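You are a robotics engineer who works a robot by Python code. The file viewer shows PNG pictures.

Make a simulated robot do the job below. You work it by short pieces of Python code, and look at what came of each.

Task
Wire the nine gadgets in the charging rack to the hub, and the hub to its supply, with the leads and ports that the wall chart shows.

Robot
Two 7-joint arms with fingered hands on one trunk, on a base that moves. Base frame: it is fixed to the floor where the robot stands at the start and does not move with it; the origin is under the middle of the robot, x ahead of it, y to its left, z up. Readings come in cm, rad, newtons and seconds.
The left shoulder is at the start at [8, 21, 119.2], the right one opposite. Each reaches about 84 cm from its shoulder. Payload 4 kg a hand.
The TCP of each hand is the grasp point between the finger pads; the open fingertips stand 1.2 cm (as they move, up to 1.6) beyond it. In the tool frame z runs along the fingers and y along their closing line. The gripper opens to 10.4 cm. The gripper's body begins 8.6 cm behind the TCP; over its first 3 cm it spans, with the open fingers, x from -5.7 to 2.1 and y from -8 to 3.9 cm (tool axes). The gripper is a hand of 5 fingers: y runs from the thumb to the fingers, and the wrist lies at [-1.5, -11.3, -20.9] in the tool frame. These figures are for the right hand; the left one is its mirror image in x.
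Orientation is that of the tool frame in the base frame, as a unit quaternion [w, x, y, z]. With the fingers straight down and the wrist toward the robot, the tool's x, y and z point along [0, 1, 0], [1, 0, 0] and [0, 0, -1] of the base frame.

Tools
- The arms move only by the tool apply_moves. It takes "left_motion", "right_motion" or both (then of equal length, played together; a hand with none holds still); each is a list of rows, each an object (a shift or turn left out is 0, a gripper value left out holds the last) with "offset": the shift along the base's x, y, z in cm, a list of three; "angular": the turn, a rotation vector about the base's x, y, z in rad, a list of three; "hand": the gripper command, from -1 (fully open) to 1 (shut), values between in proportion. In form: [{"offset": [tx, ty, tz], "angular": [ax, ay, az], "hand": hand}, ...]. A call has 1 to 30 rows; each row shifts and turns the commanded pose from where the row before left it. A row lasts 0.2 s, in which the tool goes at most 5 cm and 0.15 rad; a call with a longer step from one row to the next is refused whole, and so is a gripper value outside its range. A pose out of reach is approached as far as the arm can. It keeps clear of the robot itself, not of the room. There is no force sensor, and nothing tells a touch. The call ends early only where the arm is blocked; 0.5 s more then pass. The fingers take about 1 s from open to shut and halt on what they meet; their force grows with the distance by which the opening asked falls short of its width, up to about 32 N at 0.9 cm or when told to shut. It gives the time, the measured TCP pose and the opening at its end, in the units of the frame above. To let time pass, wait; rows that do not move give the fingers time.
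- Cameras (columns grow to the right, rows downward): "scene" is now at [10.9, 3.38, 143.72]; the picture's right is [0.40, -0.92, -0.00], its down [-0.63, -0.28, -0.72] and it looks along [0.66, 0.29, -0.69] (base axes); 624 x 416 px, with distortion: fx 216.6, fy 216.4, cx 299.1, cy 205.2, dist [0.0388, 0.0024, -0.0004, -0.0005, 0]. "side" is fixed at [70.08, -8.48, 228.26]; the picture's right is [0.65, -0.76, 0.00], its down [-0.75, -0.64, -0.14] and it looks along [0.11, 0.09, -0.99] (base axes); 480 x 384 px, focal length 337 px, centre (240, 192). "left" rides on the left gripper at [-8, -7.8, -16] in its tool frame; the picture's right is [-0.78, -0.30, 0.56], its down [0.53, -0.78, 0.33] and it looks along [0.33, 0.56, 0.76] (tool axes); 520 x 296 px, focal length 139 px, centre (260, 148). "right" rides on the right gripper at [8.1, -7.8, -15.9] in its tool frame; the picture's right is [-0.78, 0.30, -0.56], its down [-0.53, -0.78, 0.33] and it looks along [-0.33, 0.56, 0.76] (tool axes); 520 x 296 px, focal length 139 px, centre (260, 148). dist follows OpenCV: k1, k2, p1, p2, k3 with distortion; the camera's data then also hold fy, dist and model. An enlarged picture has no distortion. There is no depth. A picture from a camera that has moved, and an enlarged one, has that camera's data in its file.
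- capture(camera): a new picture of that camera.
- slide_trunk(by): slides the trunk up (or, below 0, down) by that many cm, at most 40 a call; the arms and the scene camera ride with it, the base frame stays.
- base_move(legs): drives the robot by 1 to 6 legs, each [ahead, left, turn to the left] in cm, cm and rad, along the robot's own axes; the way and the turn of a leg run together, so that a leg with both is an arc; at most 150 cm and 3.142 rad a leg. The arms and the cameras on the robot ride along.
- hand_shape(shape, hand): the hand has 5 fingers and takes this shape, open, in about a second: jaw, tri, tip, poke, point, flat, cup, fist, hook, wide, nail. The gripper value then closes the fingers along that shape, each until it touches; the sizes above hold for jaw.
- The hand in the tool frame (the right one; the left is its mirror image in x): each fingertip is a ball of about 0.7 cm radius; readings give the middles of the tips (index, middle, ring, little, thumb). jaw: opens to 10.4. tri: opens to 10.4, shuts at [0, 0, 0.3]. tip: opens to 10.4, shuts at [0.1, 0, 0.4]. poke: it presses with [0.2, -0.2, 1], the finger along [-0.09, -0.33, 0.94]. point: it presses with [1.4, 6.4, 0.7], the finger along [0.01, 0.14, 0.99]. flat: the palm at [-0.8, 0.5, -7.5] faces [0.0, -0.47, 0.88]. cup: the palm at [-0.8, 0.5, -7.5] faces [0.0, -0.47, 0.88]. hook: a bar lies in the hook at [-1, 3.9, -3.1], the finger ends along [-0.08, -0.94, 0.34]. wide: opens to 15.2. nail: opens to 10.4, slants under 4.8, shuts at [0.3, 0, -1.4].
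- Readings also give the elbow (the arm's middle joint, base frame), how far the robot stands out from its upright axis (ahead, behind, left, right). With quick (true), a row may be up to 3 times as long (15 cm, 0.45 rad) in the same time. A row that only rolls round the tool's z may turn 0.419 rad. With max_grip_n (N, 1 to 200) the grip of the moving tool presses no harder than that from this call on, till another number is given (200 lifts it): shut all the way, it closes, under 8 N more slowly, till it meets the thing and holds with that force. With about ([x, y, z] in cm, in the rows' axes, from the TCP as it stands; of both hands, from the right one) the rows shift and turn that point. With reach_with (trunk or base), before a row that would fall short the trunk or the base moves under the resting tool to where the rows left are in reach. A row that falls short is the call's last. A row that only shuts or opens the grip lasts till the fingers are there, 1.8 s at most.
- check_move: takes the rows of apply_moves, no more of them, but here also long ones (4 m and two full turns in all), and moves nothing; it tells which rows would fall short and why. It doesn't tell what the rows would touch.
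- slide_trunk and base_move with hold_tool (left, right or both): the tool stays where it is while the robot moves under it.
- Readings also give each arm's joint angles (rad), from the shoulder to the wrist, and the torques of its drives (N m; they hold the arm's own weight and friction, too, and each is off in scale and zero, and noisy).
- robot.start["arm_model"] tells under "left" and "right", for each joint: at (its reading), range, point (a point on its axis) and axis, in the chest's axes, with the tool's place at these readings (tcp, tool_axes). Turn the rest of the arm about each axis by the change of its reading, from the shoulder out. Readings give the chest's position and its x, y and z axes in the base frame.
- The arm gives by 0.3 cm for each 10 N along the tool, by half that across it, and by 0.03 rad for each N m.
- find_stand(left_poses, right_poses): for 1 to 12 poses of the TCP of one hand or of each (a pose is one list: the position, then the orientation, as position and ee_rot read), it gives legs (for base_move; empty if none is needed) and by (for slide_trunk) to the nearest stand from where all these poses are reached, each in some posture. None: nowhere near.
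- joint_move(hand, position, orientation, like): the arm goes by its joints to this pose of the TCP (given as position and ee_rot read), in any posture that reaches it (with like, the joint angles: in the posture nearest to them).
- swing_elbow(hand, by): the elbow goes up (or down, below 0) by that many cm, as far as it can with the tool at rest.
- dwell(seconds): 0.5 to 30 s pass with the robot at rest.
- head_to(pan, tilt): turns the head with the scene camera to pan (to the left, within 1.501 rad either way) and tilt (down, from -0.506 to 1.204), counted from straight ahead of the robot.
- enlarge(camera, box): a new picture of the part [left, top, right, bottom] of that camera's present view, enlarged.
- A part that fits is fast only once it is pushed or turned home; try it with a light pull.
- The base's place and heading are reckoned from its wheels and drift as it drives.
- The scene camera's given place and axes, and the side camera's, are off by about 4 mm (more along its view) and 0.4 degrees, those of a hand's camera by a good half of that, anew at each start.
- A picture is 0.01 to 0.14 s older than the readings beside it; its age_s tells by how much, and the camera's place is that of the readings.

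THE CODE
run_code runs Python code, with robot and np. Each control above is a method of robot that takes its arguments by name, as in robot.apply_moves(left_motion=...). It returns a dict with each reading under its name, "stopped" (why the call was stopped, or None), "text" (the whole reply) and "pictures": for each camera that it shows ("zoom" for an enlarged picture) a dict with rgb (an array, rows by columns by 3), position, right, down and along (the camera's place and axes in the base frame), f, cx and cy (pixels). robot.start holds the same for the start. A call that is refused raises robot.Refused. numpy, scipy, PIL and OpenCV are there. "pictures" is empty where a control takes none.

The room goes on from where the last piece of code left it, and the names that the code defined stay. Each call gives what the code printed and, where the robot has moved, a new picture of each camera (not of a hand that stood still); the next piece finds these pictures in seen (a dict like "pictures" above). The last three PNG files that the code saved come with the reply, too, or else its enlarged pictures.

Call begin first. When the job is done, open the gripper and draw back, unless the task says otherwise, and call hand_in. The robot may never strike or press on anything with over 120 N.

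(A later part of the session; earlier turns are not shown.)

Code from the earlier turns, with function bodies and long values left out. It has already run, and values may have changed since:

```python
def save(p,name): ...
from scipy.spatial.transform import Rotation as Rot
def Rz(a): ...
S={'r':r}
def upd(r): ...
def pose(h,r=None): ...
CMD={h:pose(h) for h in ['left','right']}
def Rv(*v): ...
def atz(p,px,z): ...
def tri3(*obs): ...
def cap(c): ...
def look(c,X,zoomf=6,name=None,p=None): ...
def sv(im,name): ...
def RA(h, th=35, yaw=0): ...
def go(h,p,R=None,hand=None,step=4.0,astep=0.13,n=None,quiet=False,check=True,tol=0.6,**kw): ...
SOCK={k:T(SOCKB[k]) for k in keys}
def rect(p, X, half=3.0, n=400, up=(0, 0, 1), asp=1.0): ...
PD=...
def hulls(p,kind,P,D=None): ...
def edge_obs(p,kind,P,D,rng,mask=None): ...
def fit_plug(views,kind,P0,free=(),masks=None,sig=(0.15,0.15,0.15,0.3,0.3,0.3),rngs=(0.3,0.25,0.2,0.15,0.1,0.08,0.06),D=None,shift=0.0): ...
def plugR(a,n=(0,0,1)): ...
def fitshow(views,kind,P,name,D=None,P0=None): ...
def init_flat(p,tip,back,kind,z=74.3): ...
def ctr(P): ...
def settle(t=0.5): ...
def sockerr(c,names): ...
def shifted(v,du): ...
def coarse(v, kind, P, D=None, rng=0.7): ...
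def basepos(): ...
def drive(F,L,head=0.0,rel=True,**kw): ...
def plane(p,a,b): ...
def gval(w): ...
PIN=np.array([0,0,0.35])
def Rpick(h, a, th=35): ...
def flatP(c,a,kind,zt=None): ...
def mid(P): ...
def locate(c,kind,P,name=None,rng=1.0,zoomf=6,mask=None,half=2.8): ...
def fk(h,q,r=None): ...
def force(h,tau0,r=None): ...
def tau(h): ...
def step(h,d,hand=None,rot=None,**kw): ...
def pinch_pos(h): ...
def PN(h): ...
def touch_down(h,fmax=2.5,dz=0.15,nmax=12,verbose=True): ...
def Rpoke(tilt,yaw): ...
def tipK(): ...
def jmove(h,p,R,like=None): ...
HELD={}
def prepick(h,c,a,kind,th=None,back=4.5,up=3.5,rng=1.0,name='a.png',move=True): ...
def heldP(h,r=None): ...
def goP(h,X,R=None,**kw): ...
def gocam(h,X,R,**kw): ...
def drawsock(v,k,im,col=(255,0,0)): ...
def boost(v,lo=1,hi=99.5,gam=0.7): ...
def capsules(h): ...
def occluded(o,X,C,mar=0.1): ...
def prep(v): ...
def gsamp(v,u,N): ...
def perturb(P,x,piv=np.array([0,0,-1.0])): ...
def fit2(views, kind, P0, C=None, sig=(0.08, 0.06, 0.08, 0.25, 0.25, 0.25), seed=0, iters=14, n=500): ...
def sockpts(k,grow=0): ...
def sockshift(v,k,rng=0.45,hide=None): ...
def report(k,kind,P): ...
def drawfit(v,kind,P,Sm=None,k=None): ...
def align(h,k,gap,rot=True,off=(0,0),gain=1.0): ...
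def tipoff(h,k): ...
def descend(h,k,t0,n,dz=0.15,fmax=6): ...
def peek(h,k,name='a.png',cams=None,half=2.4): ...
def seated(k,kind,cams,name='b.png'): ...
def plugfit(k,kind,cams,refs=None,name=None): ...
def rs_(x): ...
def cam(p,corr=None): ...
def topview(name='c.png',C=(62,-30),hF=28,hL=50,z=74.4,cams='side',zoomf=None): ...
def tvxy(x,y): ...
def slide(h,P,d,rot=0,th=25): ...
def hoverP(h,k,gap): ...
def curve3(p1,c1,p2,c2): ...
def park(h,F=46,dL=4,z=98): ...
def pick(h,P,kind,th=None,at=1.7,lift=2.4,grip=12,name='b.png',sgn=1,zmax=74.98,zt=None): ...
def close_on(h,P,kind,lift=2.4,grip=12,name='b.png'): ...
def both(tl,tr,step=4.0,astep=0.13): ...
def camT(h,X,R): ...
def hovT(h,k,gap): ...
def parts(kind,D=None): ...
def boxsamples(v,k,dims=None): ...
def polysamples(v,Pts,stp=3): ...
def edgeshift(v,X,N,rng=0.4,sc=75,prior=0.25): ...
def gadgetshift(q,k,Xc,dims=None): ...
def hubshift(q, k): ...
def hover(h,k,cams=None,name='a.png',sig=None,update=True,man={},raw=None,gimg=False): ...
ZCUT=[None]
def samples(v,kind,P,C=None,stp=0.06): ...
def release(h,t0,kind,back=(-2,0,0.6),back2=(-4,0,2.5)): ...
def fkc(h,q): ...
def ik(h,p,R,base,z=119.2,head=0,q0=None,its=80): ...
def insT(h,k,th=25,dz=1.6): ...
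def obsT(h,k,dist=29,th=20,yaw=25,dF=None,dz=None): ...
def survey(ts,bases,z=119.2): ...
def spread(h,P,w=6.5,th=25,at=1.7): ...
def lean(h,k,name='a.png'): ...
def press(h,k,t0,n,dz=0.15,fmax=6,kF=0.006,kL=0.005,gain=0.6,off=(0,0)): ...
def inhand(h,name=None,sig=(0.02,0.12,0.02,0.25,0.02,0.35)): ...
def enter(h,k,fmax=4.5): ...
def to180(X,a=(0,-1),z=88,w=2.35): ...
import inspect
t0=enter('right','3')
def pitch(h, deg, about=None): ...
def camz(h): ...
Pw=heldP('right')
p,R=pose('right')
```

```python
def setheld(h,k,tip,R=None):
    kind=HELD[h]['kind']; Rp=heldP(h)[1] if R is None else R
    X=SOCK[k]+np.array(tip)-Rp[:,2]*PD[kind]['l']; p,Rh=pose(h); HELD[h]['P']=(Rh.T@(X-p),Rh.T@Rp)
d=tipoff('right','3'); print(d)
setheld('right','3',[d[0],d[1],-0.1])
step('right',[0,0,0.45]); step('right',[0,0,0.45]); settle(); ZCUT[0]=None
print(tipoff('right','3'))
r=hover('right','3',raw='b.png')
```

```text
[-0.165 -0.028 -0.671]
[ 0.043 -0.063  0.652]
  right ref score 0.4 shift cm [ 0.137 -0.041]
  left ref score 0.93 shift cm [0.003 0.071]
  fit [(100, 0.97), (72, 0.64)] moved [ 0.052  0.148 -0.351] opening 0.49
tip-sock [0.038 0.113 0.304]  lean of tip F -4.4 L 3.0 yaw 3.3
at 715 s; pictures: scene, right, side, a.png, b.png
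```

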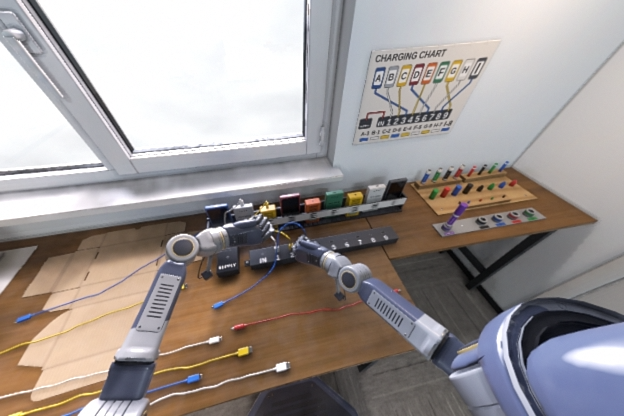

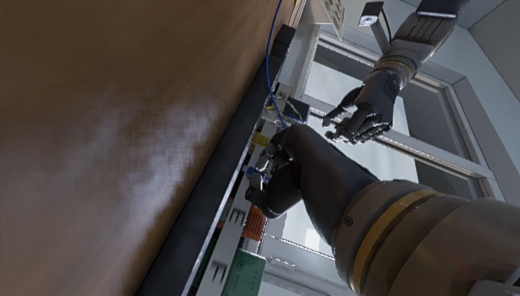

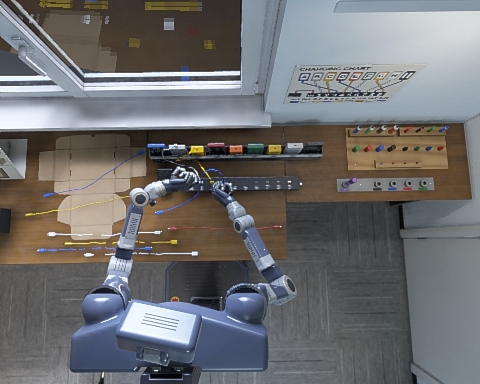

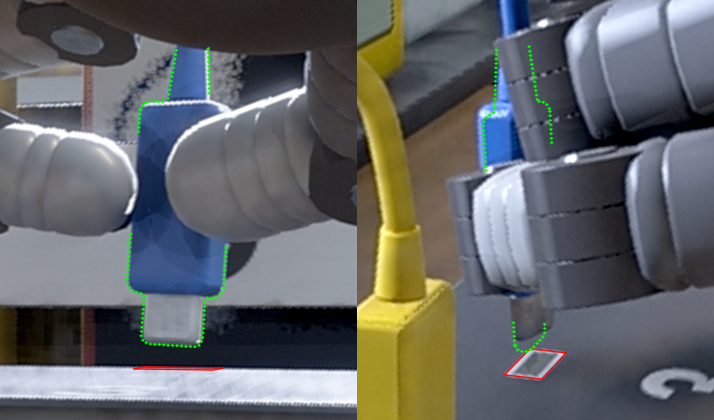

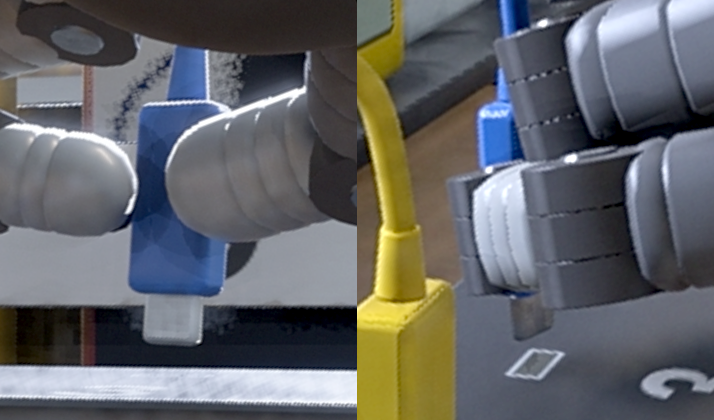

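```python
vs=S['vs']; P0=S['P']; ims=[]
for yaw in (-22,-14,-7):
    Pi=(P0[0],Rz(np.radians(yaw-3.3))@P0[1])
    P,q,Sm=fit2(vs,'c',Pi,capsules('right'),sig=(0.1,0.1,0.1,0.15,0.15,0.15)); print(yaw,q); report('3','c',P)
    ims.append(np.hstack([drawfit(v,'c',P,s_,'3') for v,s_ in zip(vs,Sm)]))
sv(np.vstack(ims),'a.png')
```

```text
-22 [(98, 0.97), (77, 0.64)]
tip-sock [-0.069  0.086  0.296]  lean of tip F -5.5 L 2.8 yaw -17.8
-14 [(101, 0.98), (77, 0.61)]
tip-sock [-0.047  0.101  0.303]  lean of tip F -5.4 L 3.0 yaw -12.3
-7 [(101, 0.98), (74, 0.65)]
tip-sock [-0.003  0.099  0.3  ]  lean of tip F -4.3 L 3.0 yaw -5.0
at 715 s; pictures: a.png
```

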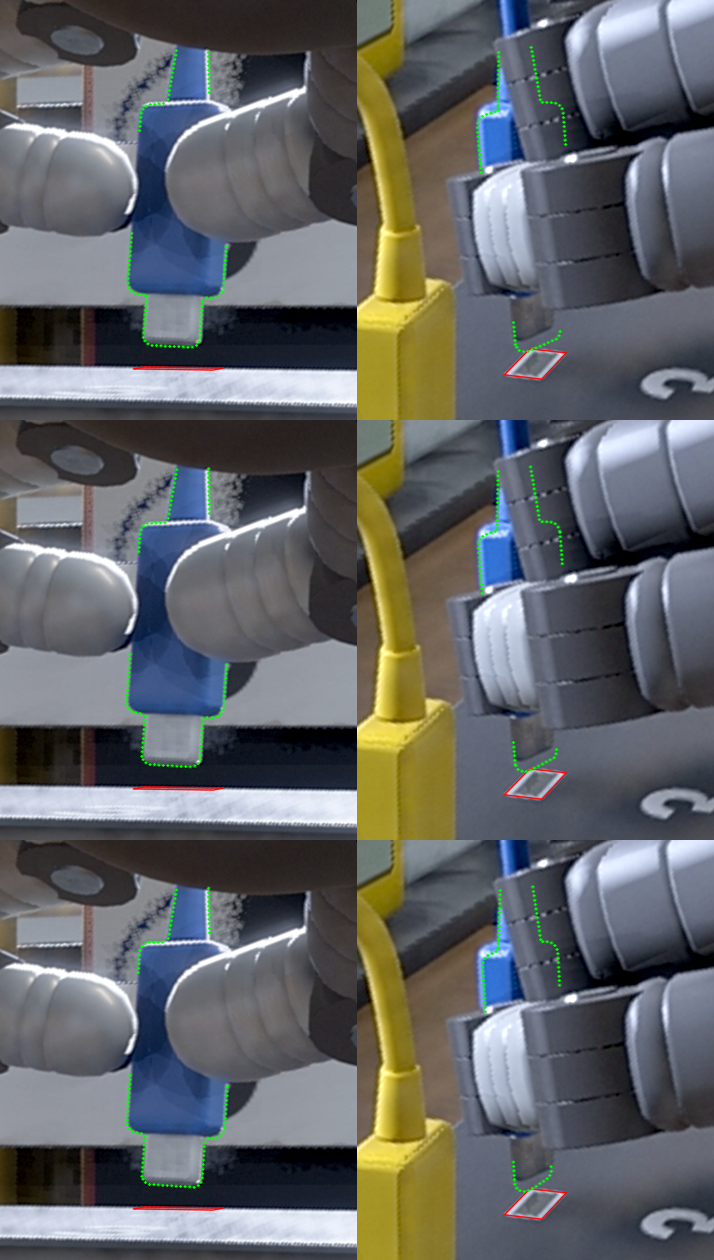

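```python
Pi=(P0[0],Rz(np.radians(-14-3.3))@P0[1])
P,q,Sm=fit2(vs,'c',Pi,capsules('right'),sig=(0.1,0.1,0.1,0.15,0.15,0.15))
p,R=pose('right'); HELD['right']['P']=(R.T@(P[0]-p),R.T@P[1])
def align2(h,k,gap,fF=1.0,fL=1.0,fY=1.0,off=(0,0)):
    kind=HELD[h]['kind']; P=heldP(h); a=P[1][:,2]; tip=P[0]+a*PD[kind]['l']
    want=np.array([a[0]*(1-fF),a[1]*(1-fL),0]); want[2]=-np.sqrt(1-want@want)
    ax=np.cross(a,want); n=np.linalg.norm(ax); dR=Rot.from_rotvec(ax/max(n,1e-9)*np.arcsin(n)).as_matrix()
    if kind!='o':
        w=dR@P[1][:,0]; w*=np.sign(w[1]); dR=Rz(-fY*np.arctan2(-w[0],w[1]))@dR
    p,R=pose(h); tgt=SOCK[k]+[off[0],off[1],gap]; pn=tgt+dR@(p-tip)
    go(h,CMD[h][0]+pn-p,dR@CMD[h][1],quiet=True,check=False,step=1.0,astep=0.05); settle()
step('right',[0,0,0.7])
align2('right','3',1.3,fF=0.3)
print(camz('right'))
r=hover('right','3',raw='b.png',sig=(0.08,0.08,0.15,0.15,0.15,0.15))
```

```text
[ 56.448 -54.342  79.085]
EMPTY HAND
Traceback (most recent call last):
  File "code131", line 15, in <module>
    r=hover('right','3',raw='b.png',sig=(0.08,0.08,0.15,0.15,0.15,0.15))
  File "code93", line 11, in hover
    if S['r'][h+'_opening']<0.2: print('EMPTY HAND'); raise RuntimeError('empty')
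                                                      ^^^^^^^^^^^^^^^^^^^^^^^^^^^
RuntimeError: empty
at 718 s; pictures: scene, right, side
```

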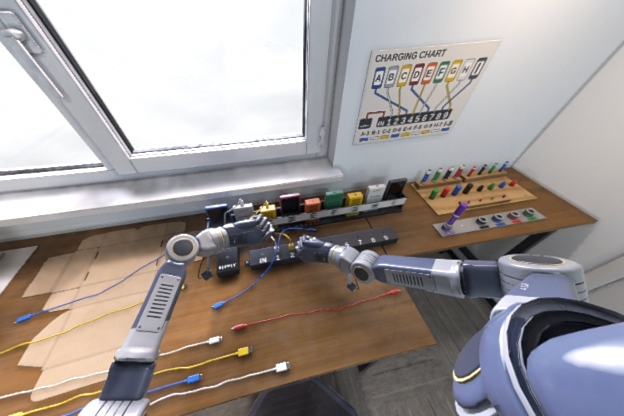

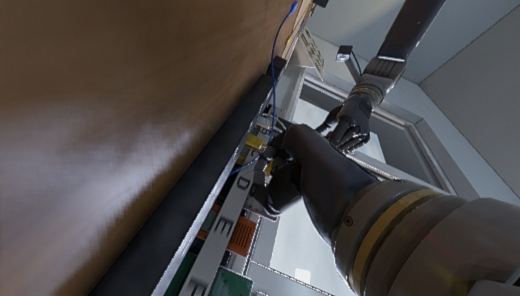

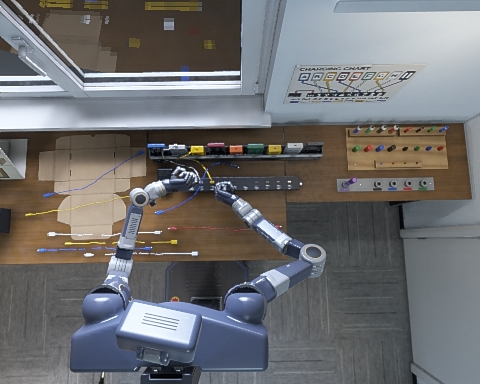

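```python
HELD.pop('right',None); ZCUT[0]=None
step('right',[-2,0,1.0],hand=gval(2.4)); step('right',[-3,0,3])
step('left',[-3,2,3])
park('right'); park('left'); settle()
topview('c.png',(70,-38),20,32)
q=look('scene',np.array([75,-42,76.]),4,name='a.png')
```

```text
at 728 s; pictures: scene, right, left, side, c.png, a.png
```

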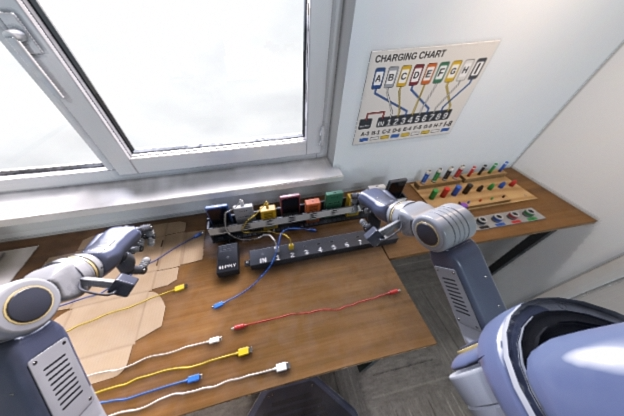

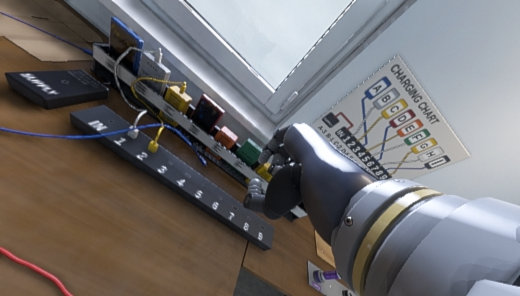

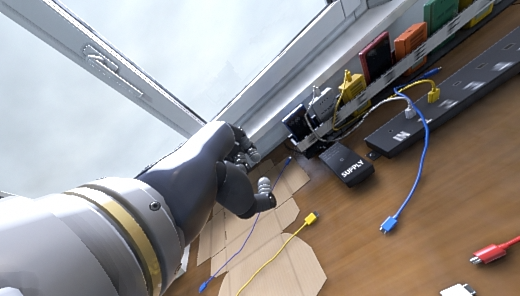

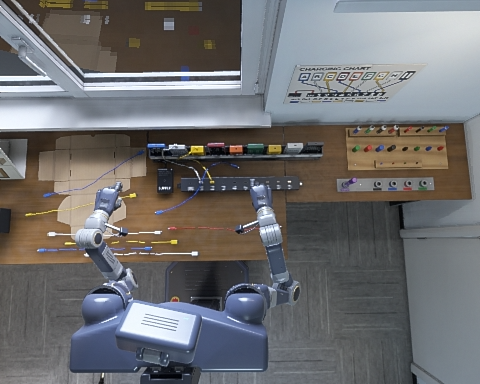

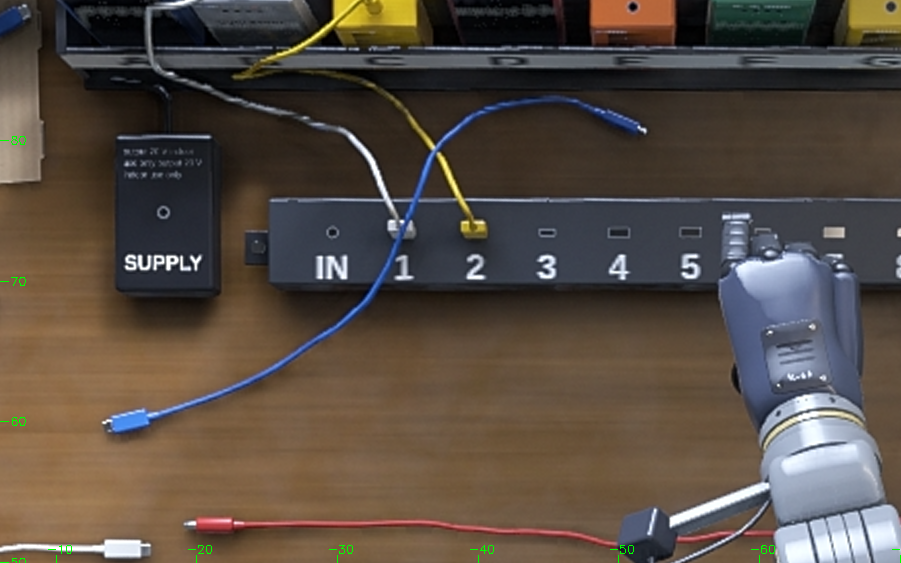

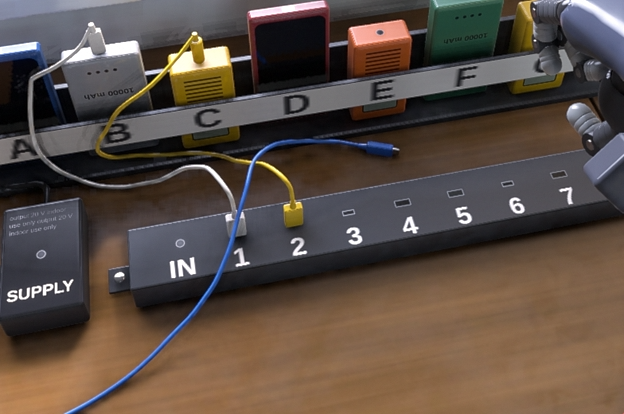

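```python
print(tvxy(108,426),tvxy(148,417))
c=tvxy(128,421); 
P=prepick('right',c[:2],(-0.22,0.97),'c',rng=1.5)
```

```text
[ 59.689 -13.68 ] [ 60.329 -16.524]
right p [ 61.238 -18.96   77.01 ] err [0.29  0.127 0.042] rot err deg [-0.046  0.341 -0.031] open 2.34 q [ 0.197  0.4   -1.243  1.518  0.117 -0.929  1.044]
plug mid [ 60.051 -15.131  74.375] dir deg 102.7 [(139, 0.005, 0.99)]
at 732 s; pictures: scene, right, side, a.png
```

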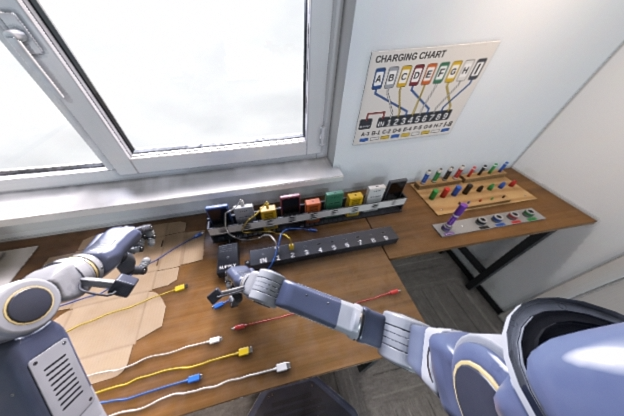

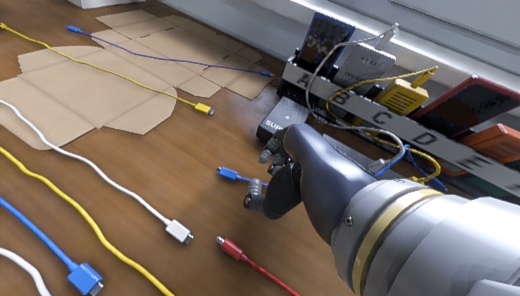

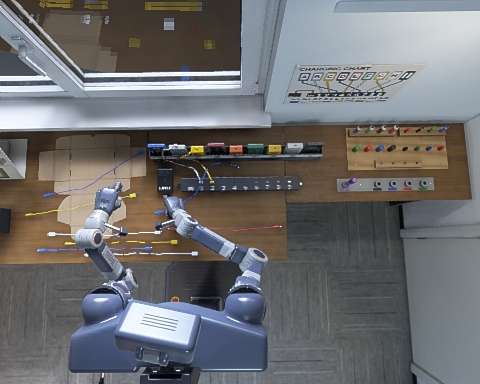

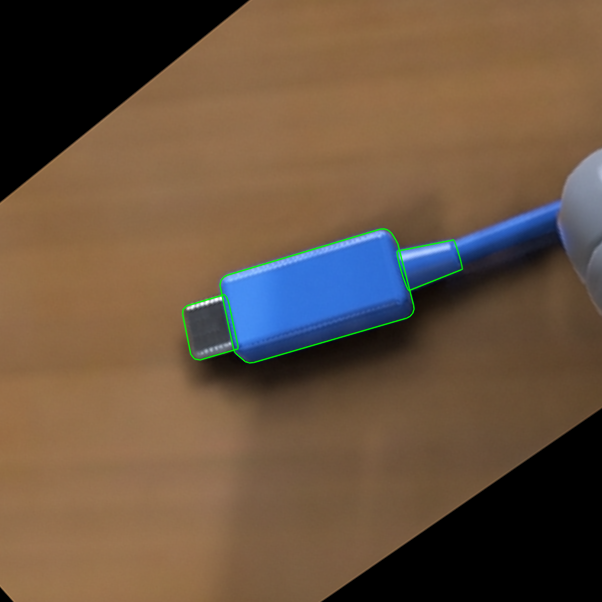

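```python
ok=pick('right',P,'c',at=1.7,grip=10); print(ok)
if ok: inhand('right','a.png'); print(HELD['right']['P'][0], HELD['right']['P'][1])
```

```text
touch at [ 60.252 -15.51   74.676] aim [ 60.139 -15.521  74.85 ] [-1.6 -1.2  4.2]
opening 0.78 0.78 [0.35, 1.02, -1.39] [0.32, -1.33, -1.52]
True
inhand [(122, 1.0)] [ 0.077 -0.004 -0.002]
[ 1.647 -0.301 -0.407] [[-0.036  0.427  0.904]
 [-0.999 -0.    -0.04 ]
 [-0.017 -0.904  0.427]]
at 740 s; pictures: scene, right, side, b.png, a.png
```

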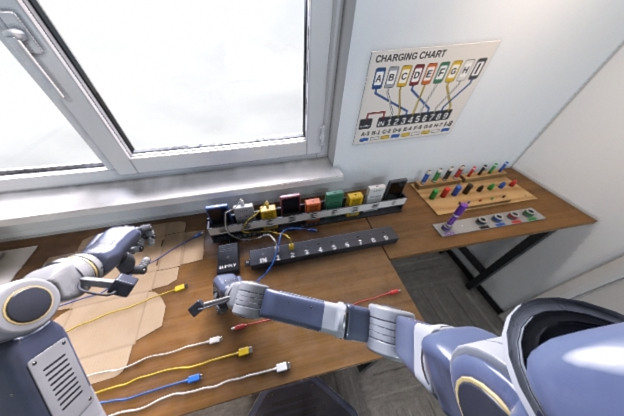

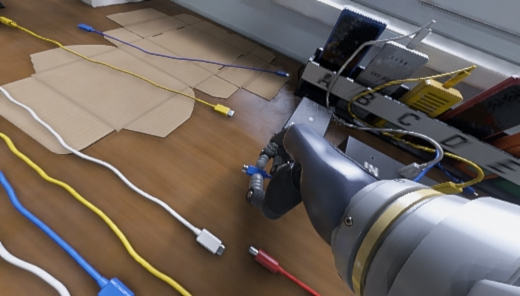

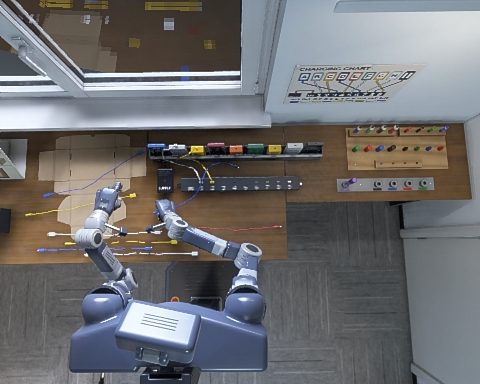

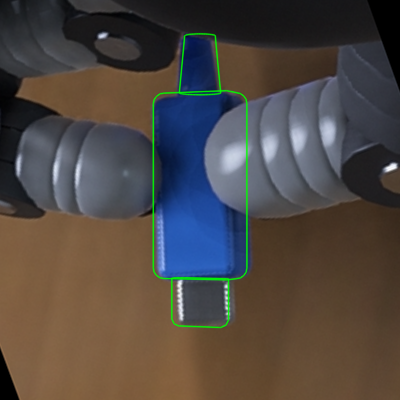

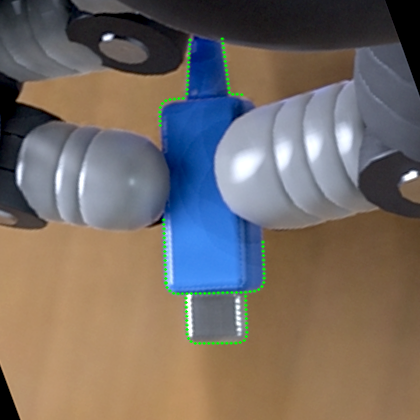

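```python
Rh=Rpick('right',(0,1),25)
goP('right',[61,-21,89],Rh,step=3)
Rh2=Rv(0,-25,0)@Rh
goP('right',[68,-36,104],Rh2,step=3.5)
goP('right',[75,-47,118],Rh2,step=3.5)
goP('right',[76,-50,131],Rh2,step=2.5); settle()
print(S['r']['right_opening'])
q=look('scene',np.array([75,-48,88.]),2.5,name='a.png')
```

```text
right p [ 61.227 -20.482  87.42 ] err [ 0.227  0.105 -0.173] rot err deg [0.21  0.242 0.051] open 0.63 q [ 0.063  0.501 -1.121  1.798  0.03  -1.368  1.299]
right p [ 68.671 -35.62  102.71 ] err [ 0.076 -0.034 -0.015] rot err deg [ 0.277  0.143 -0.061] open 0.64 q [ 0.564  0.534 -1.049  2.161  0.164 -1.264  0.819]
right p [ 75.633 -46.877 116.71 ] err [ 0.038 -0.29  -0.015] rot err deg [0.246 0.4   0.035] open 0.64 q [ 0.642  1.079 -0.637  1.902  0.805 -1.424  0.667]
right p [ 76.871 -49.537 129.77 ] err [0.276 0.05  0.045] rot err deg [0.264 0.111 0.041] open 0.64 q [ 0.592  1.482 -0.456  1.599  1.    -1.569  0.639]
0.64
at 749 s; pictures: scene, right, side, a.png
```

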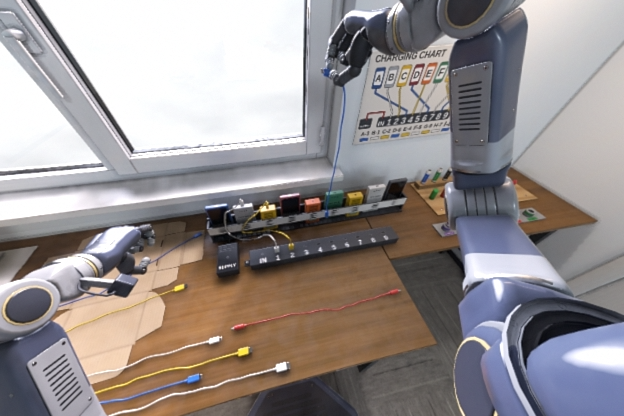

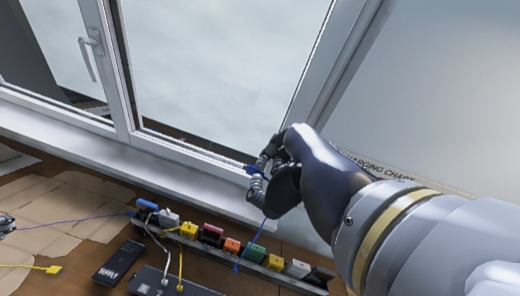

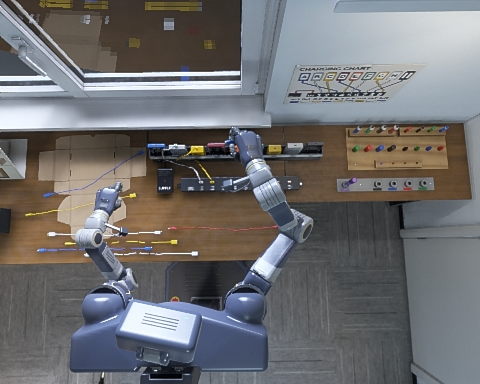

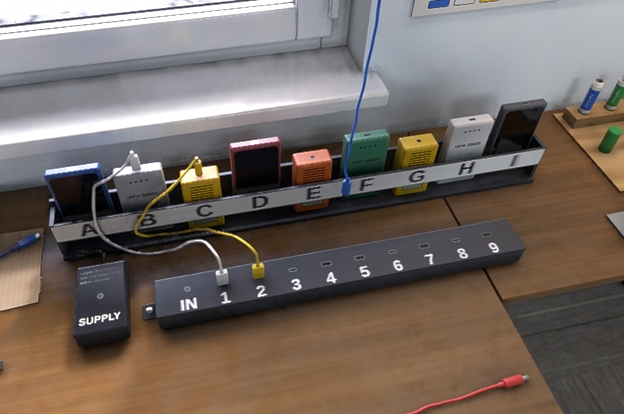

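```python
goP('right',[60,-40,133],Rh2,step=2.5)
goP('right',[60,-30,133],Rh2,step=2); settle()
X=pinch_pos('right'); print(X,S['r']['right_opening'])
inhand('right','b.png')
q=look('scene',X,6); v=boost(rect(q,X,4,500)); save(v,'a.png')
```

```text
right p [ 60.478 -39.533 131.62 ] err [-0.116  0.054 -0.105] rot err deg [ 0.325  0.045 -0.074] open 0.59 q [ 0.644  1.82  -0.51   2.012  1.262 -1.773  1.306]
right p [ 60.609 -29.602 131.58 ] err [ 0.014 -0.015 -0.145] rot err deg [ 0.289  0.175 -0.163] open 0.59 q [ 0.311  1.958 -0.747  1.895  1.093 -1.794  1.499]
[ 59.937 -29.934 132.658] 0.59
inhand [(120, 0.88)] [-0.411  0.007 -0.016]
at 760 s; pictures: scene, right, side, b.png, a.png
```

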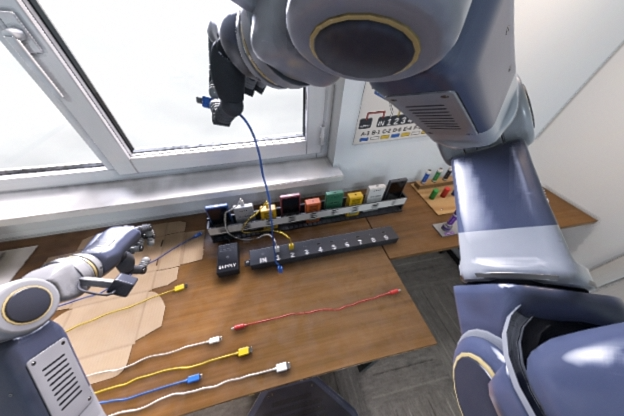

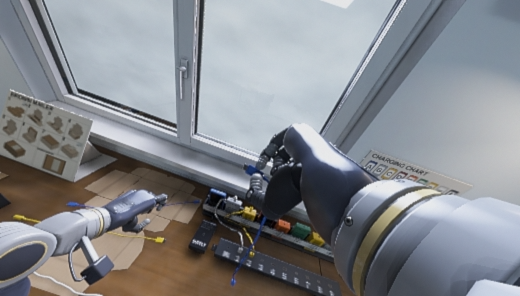

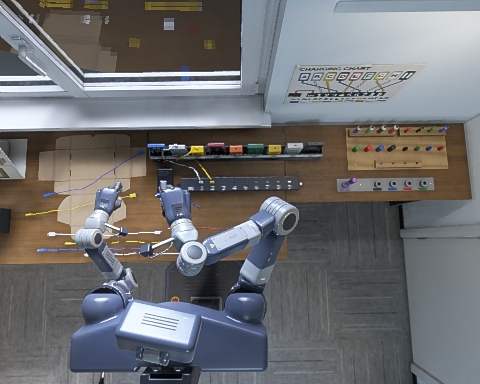

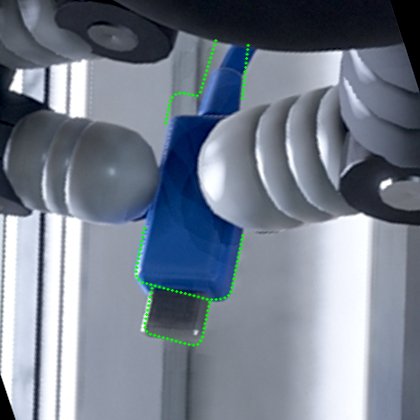

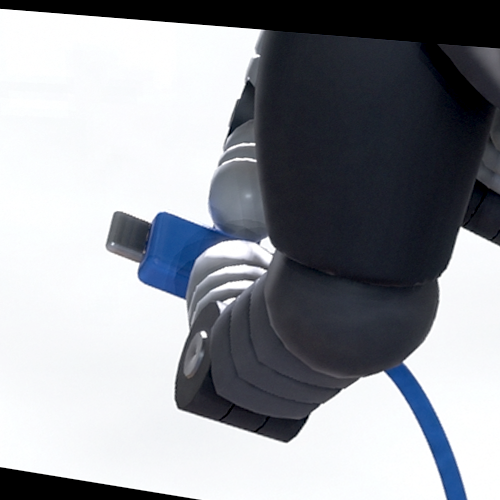

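```python
a=cap('scene'); b=cap('right')
def ray_(p,u):
    o,_=cam(p); X=atz(p,np.array(u,float),o[2]-10); d=X-o; return o,d/np.linalg.norm(d)
def tri2(obs):
    A=np.zeros((3,3)); b_=np.zeros(3)
    for p,u in obs:
        o,d=ray_(p,u); M=np.eye(3)-np.outer(d,d); A+=M; b_+=M@o
    return np.linalg.solve(A,b_)
Y=tri2([(a,(280,268)),(b,(233,283))]); print(Y, Y-pinch_pos('right'))
va=boost(rect(look('scene',Y,6),Y,6,400)); vb=boost(rect(look('right',Y,6),Y,6,400)); sv(np.hstack([va['rgb'],vb['rgb']]),'a.png')
```

```text
[ 60.568 -35.003  87.858] [  0.631  -5.069 -44.8  ]
at 761 s; pictures: a.png
```

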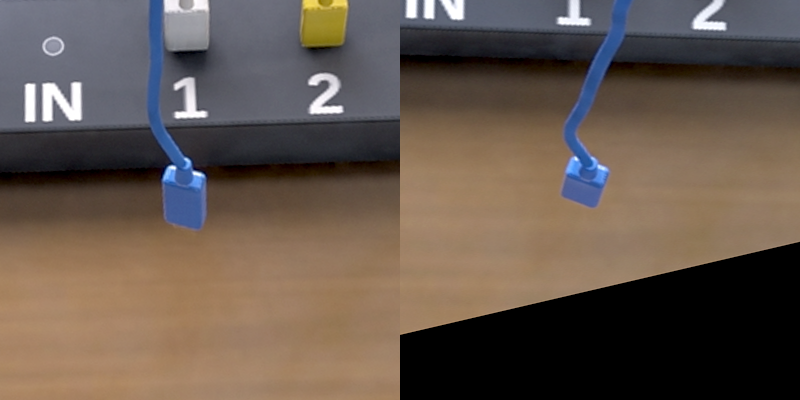

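```python
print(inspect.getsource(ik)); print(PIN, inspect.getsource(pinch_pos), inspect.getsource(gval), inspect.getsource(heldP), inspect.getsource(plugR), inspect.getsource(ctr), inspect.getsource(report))
b=basepos()[0]; zc=S['r']['chest position'][2]
R=RA('left',25)
for X in ([60,-35,89],[64,-30,89],[66,-25,89],[64,-20,89]):
    for back in (0,6):
        q,e,m,el=ik('left',np.array(X)-[back,0,-back*0.4],R,b,zc,q0=np.array(S['r']['left_joints']) if 'left_joints' in S['r'] else None); print(X,back,q.round(2),round(e,2),round(m,2),el.round(0))
print([k for k in S['r'].keys()])
```

```text
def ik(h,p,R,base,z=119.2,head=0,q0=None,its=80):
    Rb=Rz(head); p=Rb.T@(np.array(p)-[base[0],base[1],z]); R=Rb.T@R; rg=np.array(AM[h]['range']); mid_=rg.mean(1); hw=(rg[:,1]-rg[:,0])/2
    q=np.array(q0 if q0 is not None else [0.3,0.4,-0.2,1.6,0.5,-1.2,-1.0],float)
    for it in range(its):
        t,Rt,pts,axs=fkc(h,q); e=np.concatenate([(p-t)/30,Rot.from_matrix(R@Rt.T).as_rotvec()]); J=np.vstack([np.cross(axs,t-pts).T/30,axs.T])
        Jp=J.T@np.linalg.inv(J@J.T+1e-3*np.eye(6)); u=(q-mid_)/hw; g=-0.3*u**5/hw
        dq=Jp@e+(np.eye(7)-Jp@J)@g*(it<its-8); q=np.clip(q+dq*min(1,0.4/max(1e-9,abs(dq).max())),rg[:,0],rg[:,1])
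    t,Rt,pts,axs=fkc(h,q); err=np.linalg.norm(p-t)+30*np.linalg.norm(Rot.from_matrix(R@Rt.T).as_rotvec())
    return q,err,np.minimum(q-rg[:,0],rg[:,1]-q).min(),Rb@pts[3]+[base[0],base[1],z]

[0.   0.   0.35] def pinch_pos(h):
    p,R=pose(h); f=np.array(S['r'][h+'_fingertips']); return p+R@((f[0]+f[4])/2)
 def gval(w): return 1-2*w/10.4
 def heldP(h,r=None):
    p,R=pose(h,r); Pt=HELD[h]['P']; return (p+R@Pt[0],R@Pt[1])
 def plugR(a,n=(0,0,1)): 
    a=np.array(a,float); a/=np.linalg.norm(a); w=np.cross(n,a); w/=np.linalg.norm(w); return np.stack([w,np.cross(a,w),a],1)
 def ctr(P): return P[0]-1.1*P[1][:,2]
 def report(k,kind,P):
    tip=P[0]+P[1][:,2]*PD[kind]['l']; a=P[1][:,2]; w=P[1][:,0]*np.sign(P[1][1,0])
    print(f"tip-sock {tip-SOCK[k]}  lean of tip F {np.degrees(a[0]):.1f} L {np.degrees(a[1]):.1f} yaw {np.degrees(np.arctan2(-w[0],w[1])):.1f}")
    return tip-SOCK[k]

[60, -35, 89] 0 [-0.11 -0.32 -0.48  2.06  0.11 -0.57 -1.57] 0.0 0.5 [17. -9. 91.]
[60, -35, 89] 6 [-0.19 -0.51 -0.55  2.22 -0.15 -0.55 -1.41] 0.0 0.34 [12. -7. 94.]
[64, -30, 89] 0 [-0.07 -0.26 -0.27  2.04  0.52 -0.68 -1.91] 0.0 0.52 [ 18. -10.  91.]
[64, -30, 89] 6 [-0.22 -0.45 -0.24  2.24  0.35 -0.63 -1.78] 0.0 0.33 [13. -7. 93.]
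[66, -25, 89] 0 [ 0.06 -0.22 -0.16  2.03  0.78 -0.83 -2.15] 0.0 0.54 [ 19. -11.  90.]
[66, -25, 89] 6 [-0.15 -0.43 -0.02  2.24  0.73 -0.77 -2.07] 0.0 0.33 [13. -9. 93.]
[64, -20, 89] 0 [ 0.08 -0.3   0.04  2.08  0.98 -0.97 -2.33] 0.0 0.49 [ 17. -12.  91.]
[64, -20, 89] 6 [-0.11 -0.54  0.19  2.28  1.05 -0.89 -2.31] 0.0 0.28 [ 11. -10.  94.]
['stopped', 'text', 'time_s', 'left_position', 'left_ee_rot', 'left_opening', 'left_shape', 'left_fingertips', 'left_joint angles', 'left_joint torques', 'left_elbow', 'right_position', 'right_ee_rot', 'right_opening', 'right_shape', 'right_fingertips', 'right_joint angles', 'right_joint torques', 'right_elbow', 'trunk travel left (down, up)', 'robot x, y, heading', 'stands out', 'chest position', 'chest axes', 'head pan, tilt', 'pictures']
at 761 s; pictures: none, as the robot has not moved
```

```python
upd(robot.hand_shape(shape='tip',hand='left'))
step('left',[0,0,0],hand=gval(3.6))
goP('right',[65,-19,134],Rh2,step=1.5); settle()
Y=pinch_pos('right')+[0.63,-5.07,-44.8]; print(Y,S['r']['right_opening'])
R=RA('left',25)
go('left',Y+[-3,14,4],R)
go('left',Y+[-6.5,4,1.5],R)
go('left',Y+[-5.5,0,1.0],R); settle()
va=boost(rect(look('scene',Y,6),Y,4,400)); vb=boost(rect(look('left',Y,5),Y,4,400)); sv(np.hstack([va['rgb'],vb['rgb']]),'a.png'); print(S['r']['left_fingertips'])
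```

```text
right p [ 65.617 -18.533 132.54 ] err [ 0.023  0.054 -0.185] rot err deg [ 0.179  0.094 -0.093] open 0.53 q [-0.052  1.983 -1.007  1.529  0.878 -1.669  1.468]
[ 65.407 -23.87   88.896] 0.53
left p [62.151 -9.759 92.74 ] err [-0.256  0.111 -0.156] rot err deg [ 0.243 -0.189 -0.271] open 3.58 q [ 1.129 -0.159 -0.386  2.115  1.147 -1.602 -2.464]
left p [ 59.    -19.717  90.25 ] err [ 0.094  0.153 -0.146] rot err deg [ 0.074 -0.019 -0.126] open 3.58 q [ 0.236 -0.51   0.003  2.236  1.059 -1.035 -2.454]
left p [ 59.96  -23.731  89.83 ] err [ 0.053  0.139 -0.066] rot err deg [ 0.154  0.016 -0.252] open 3.58 q [ 0.199 -0.492 -0.169  2.21   0.887 -0.887 -2.346]
[[-0.08, 2.58, 0.35], [0.92, -0.45, -4.68], [2.46, -0.74, -5.5], [3.69, -0.81, -6.19], [-0.03, -2.66, 0.32]]
at 775 s; pictures: scene, right, left, side, a.png
```

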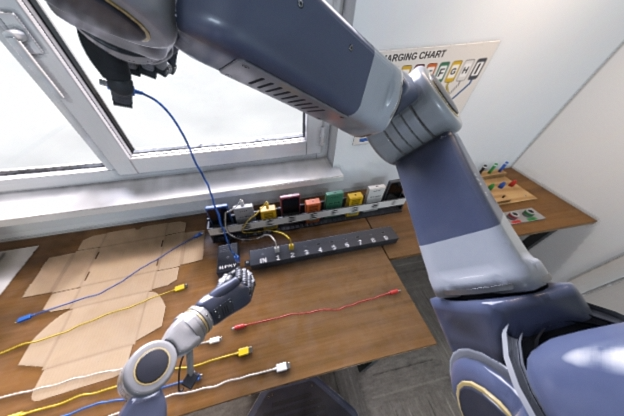

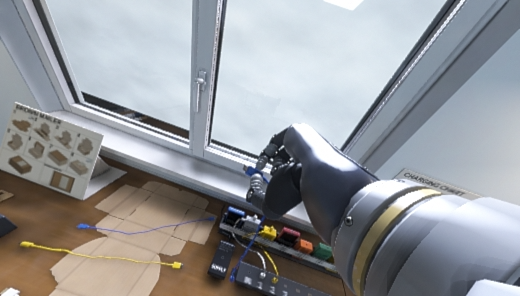

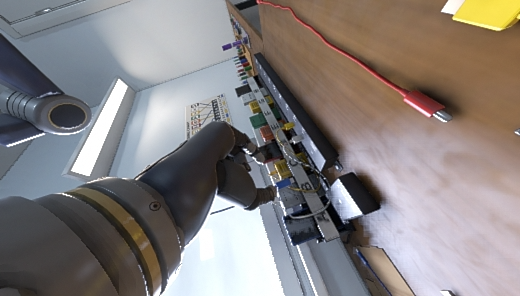

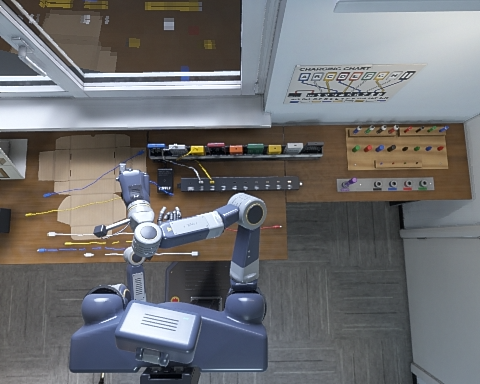

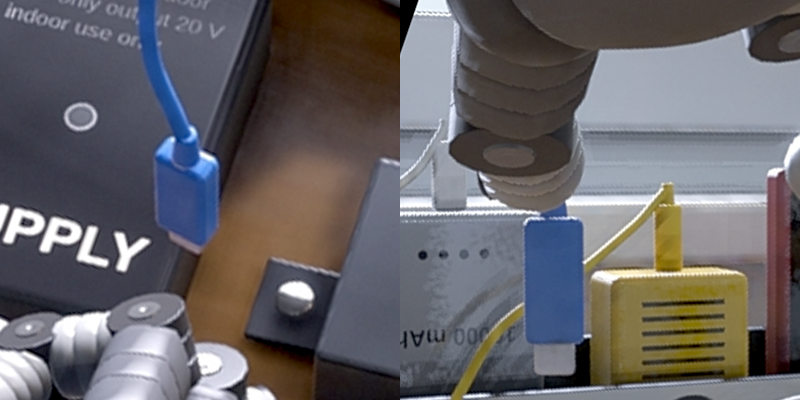

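```python
X0,res=tri3((va,(190,243)),(vb,(154,343))); print(X0,res)
RD=np.array([[0,1,0],[1,0,0],[0,0,-1.]])
ims=[]
Pd=(X0,RD)
for i in range(3):
    vb=boost(rect(look('left',ctr(Pd),6),ctr(Pd),2.8,420)); 
    if i==0: va=boost(rect(look('scene',ctr(Pd),6),ctr(Pd),2.8,420))
    Sm=samples(vb,'c',Pd,capsules('left')); d,s=edgeshift(vb,Pd[0]+Sm[0]@Pd[1].T,Sm[1],rng=0.8,prior=1.0); print('shift',d/75,s)
    robot.dwell(seconds=0.5)
P,q,Sm=fit2([va,vb],'c',Pd,None,sig=(0.15,0.15,0.3,0.3,0.3,0.3)); print(P,q)
sv(np.hstack([drawfit(v,'c',P,s_) for v,s_ in zip([va,vb],Sm)]),'a.png')
```

```text
[ 66.295 -23.308  85.878] [0.123, 0.123]
shift [-0.136 -0.067] 0.9523809523809523
shift [-0.125 -0.067] 0.9387755102040817
shift [-0.128 -0.064] 0.9455782312925171
(array([ 66.58 , -23.262,  85.895]), array([[ 0.356,  0.935, -0.009],
       [ 0.935, -0.356,  0.007],
       [ 0.003, -0.011, -1.   ]])) [(118, 1.0), (176, 0.86)]
at 776 s; pictures: scene, side, a.png
```

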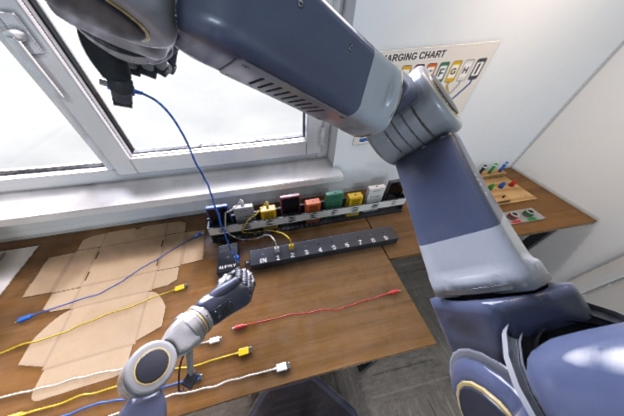

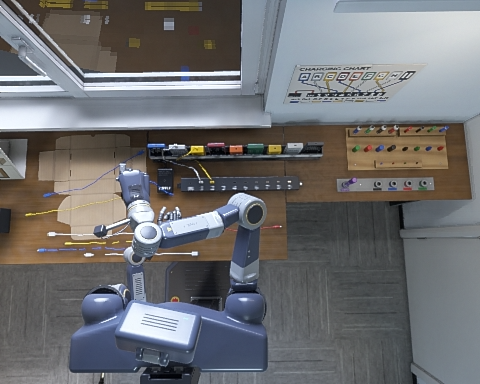

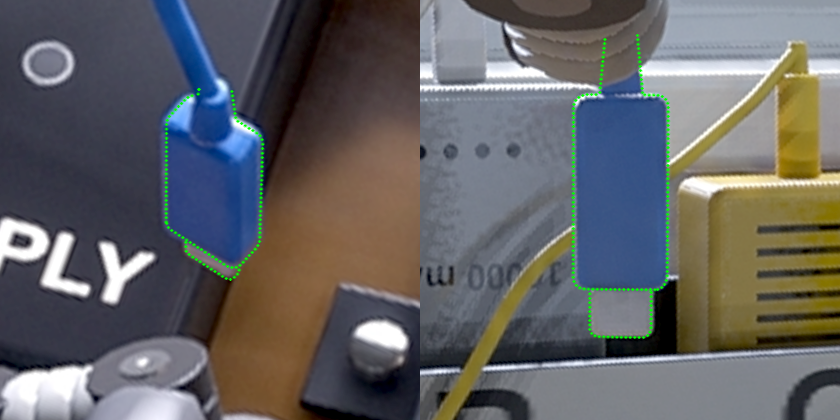

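```python
Pd=P; R=RA('left',25,yaw=-20.8); nrm=Pd[1][:,1]; c=Pd[0]-Pd[1][:,2]*1.75
go('left',c-nrm*4-R@PIN,R,hand=gval(3.0)); 
go('left',c-nrm*1.5-R@PIN,R,step=1.5,quiet=True); settle()
vb=boost(rect(look('left',ctr(Pd),6),ctr(Pd),2.8,420)); va=boost(rect(look('scene',ctr(Pd),6),ctr(Pd),2.8,420))
P,q,Sm=fit2([va,vb],'c',Pd,capsules('left'),sig=(0.05,0.05,0.1,0.3,0.3,0.3)); print(P,q,pinch_pos('left'))
sv(np.hstack([drawfit(v,'c',P,s_) for v,s_ in zip([va,vb],Sm)]),'a.png')
P1,q,Sm=fit2([vb],'c',Pd,capsules('left'),sig=(0.02,0.02,0.05,0.3,0.5,0.3)); print(P1[0],q)
```

```text
left p [ 62.573 -21.546  87.75 ] err [ 0.012  0.193 -0.086] rot err deg [ 0.037 -0.153  0.137] open 3.0 q [ 0.197 -0.155  0.112  1.932  1.204 -1.431 -2.599]
(array([ 66.457, -23.305,  85.929]), array([[ 0.304,  0.953, -0.011],
       [ 0.953, -0.304, -0.001],
       [-0.004, -0.011, -1.   ]])) [(75, 0.95), (176, 1.0)] [ 65.117 -22.604  87.665]
[ 66.615 -23.454  85.916] [(176, 1.0)]
at 779 s; pictures: scene, left, side, a.png
```

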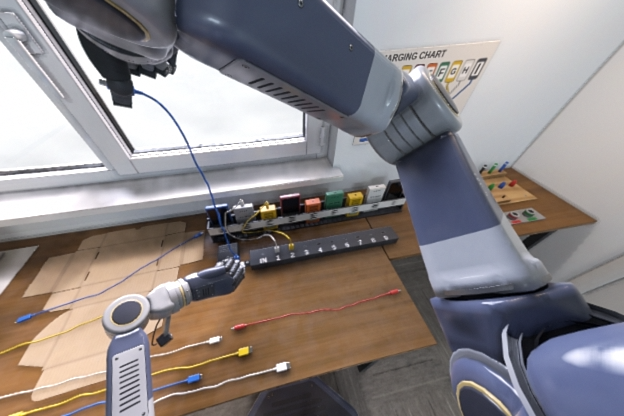

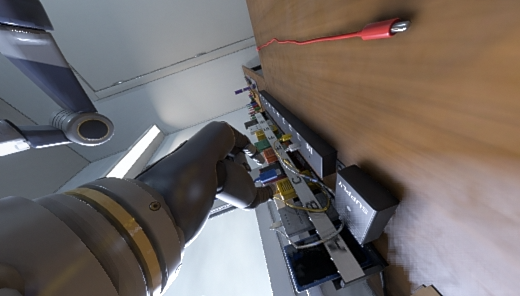

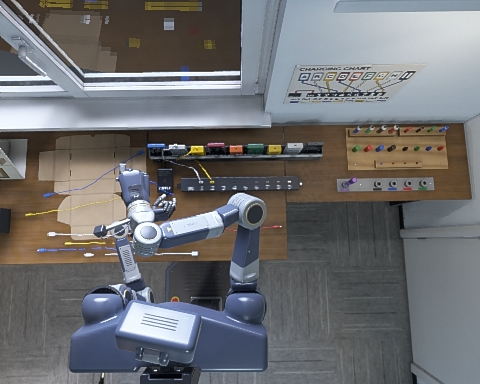

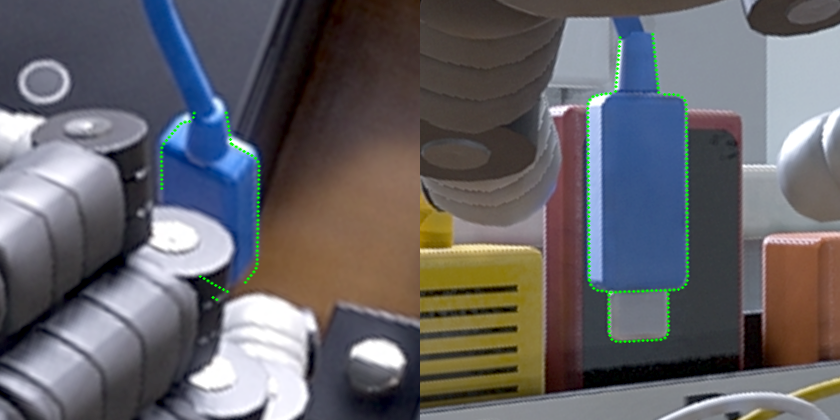

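```python
Pd=((P[0]+P1[0])/2,P[1]); c=Pd[0]-Pd[1][:,2]*1.75+nrm*0.05
d=c-pinch_pos('left'); step('left',d,n=2); settle(); print(c-pinch_pos('left'))
vb=boost(rect(look('left',ctr(Pd),6),ctr(Pd),2.8,420)); va=boost(rect(look('scene',ctr(Pd),6),ctr(Pd),2.8,420)); vc=boost(rect(look('right',ctr(Pd),6),ctr(Pd),2.8,420))
P1,q,Sm=fit2([vb],'c',Pd,capsules('left'),sig=(0.02,0.02,0.05,0.3,0.5,0.3)); print(P1[0],q,Pd[0])
sv(np.hstack([va['rgb'],drawfit(vb,'c',P1,Sm[0]),vc['rgb']]),'a.png')
```

```text
[ 0.021 -0.159  0.037]
[ 66.555 -23.326  85.826] [(175, 1.0)] [ 66.536 -23.379  85.922]
at 781 s; pictures: scene, left, side, a.png
```

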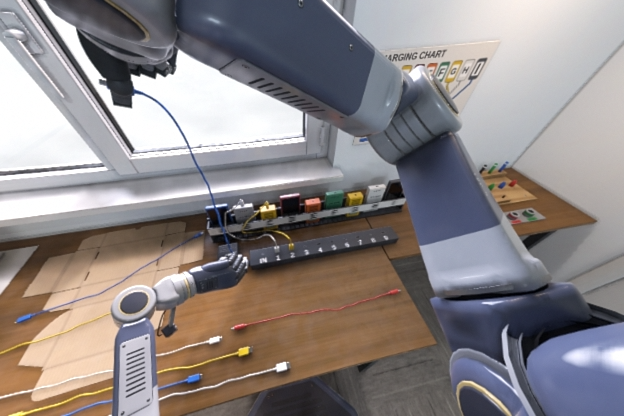

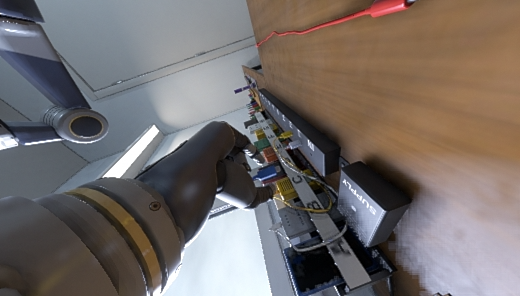

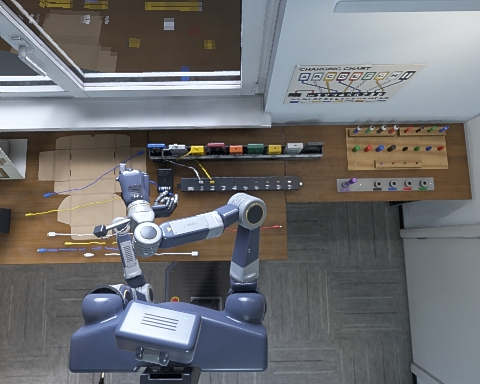

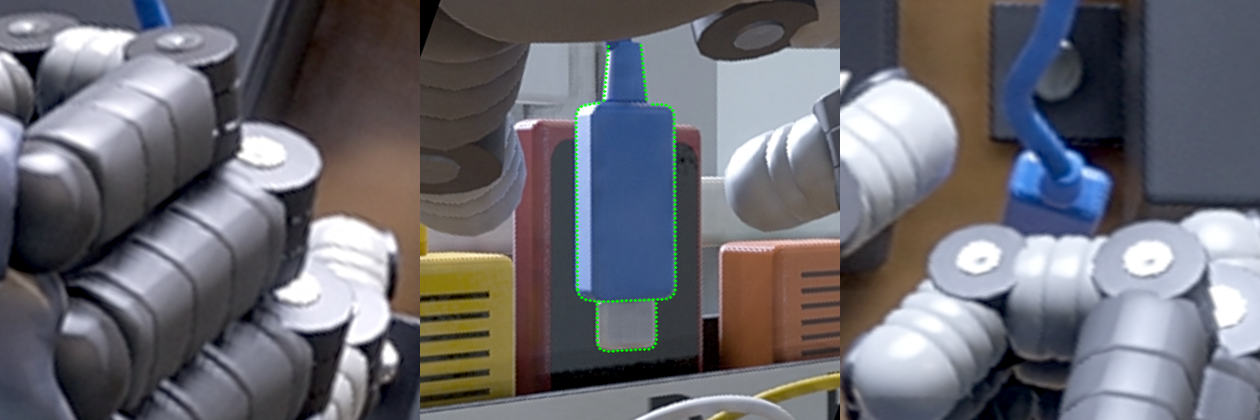

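```python
step('left',[0,0,0],hand=1.0,max_grip_n=4); o1=S['r']['left_opening']
step('left',[0,0,0],hand=1.0,max_grip_n=20); settle(); print(o1,S['r']['left_opening'],S['r']['left_fingertips'])
p,R_=pose('left'); HELD['left']=dict(kind='c',P=(R_.T@(P1[0]-p),R_.T@P1[1]))
inhand('left','b.png',sig=(0.05,0.1,0.15,0.3,0.2,0.3)); print(HELD['left']['P'])
vc=boost(rect(look('right',ctr(Pd),6),ctr(Pd),2.8,420)); save(vc,'a.png'); print(S['r']['right_opening'])
```

```text
0.87 0.57 [[-0.25, 0.63, 0.37], [0.91, -0.15, -5.76], [2.51, -0.49, -6.5], [3.64, -0.46, -6.95], [0.2, -1.29, 0.22]]
inhand [(116, 1.0)] [ 0.506  0.08  -0.04 ]
(array([-1.578, -0.455,  1.221]), array([[ 0.151,  0.423, -0.894],
       [-0.976, -0.081, -0.203],
       [-0.159,  0.903,  0.4  ]]))
0.53
at 784 s; pictures: scene, left, side, b.png, a.png
```

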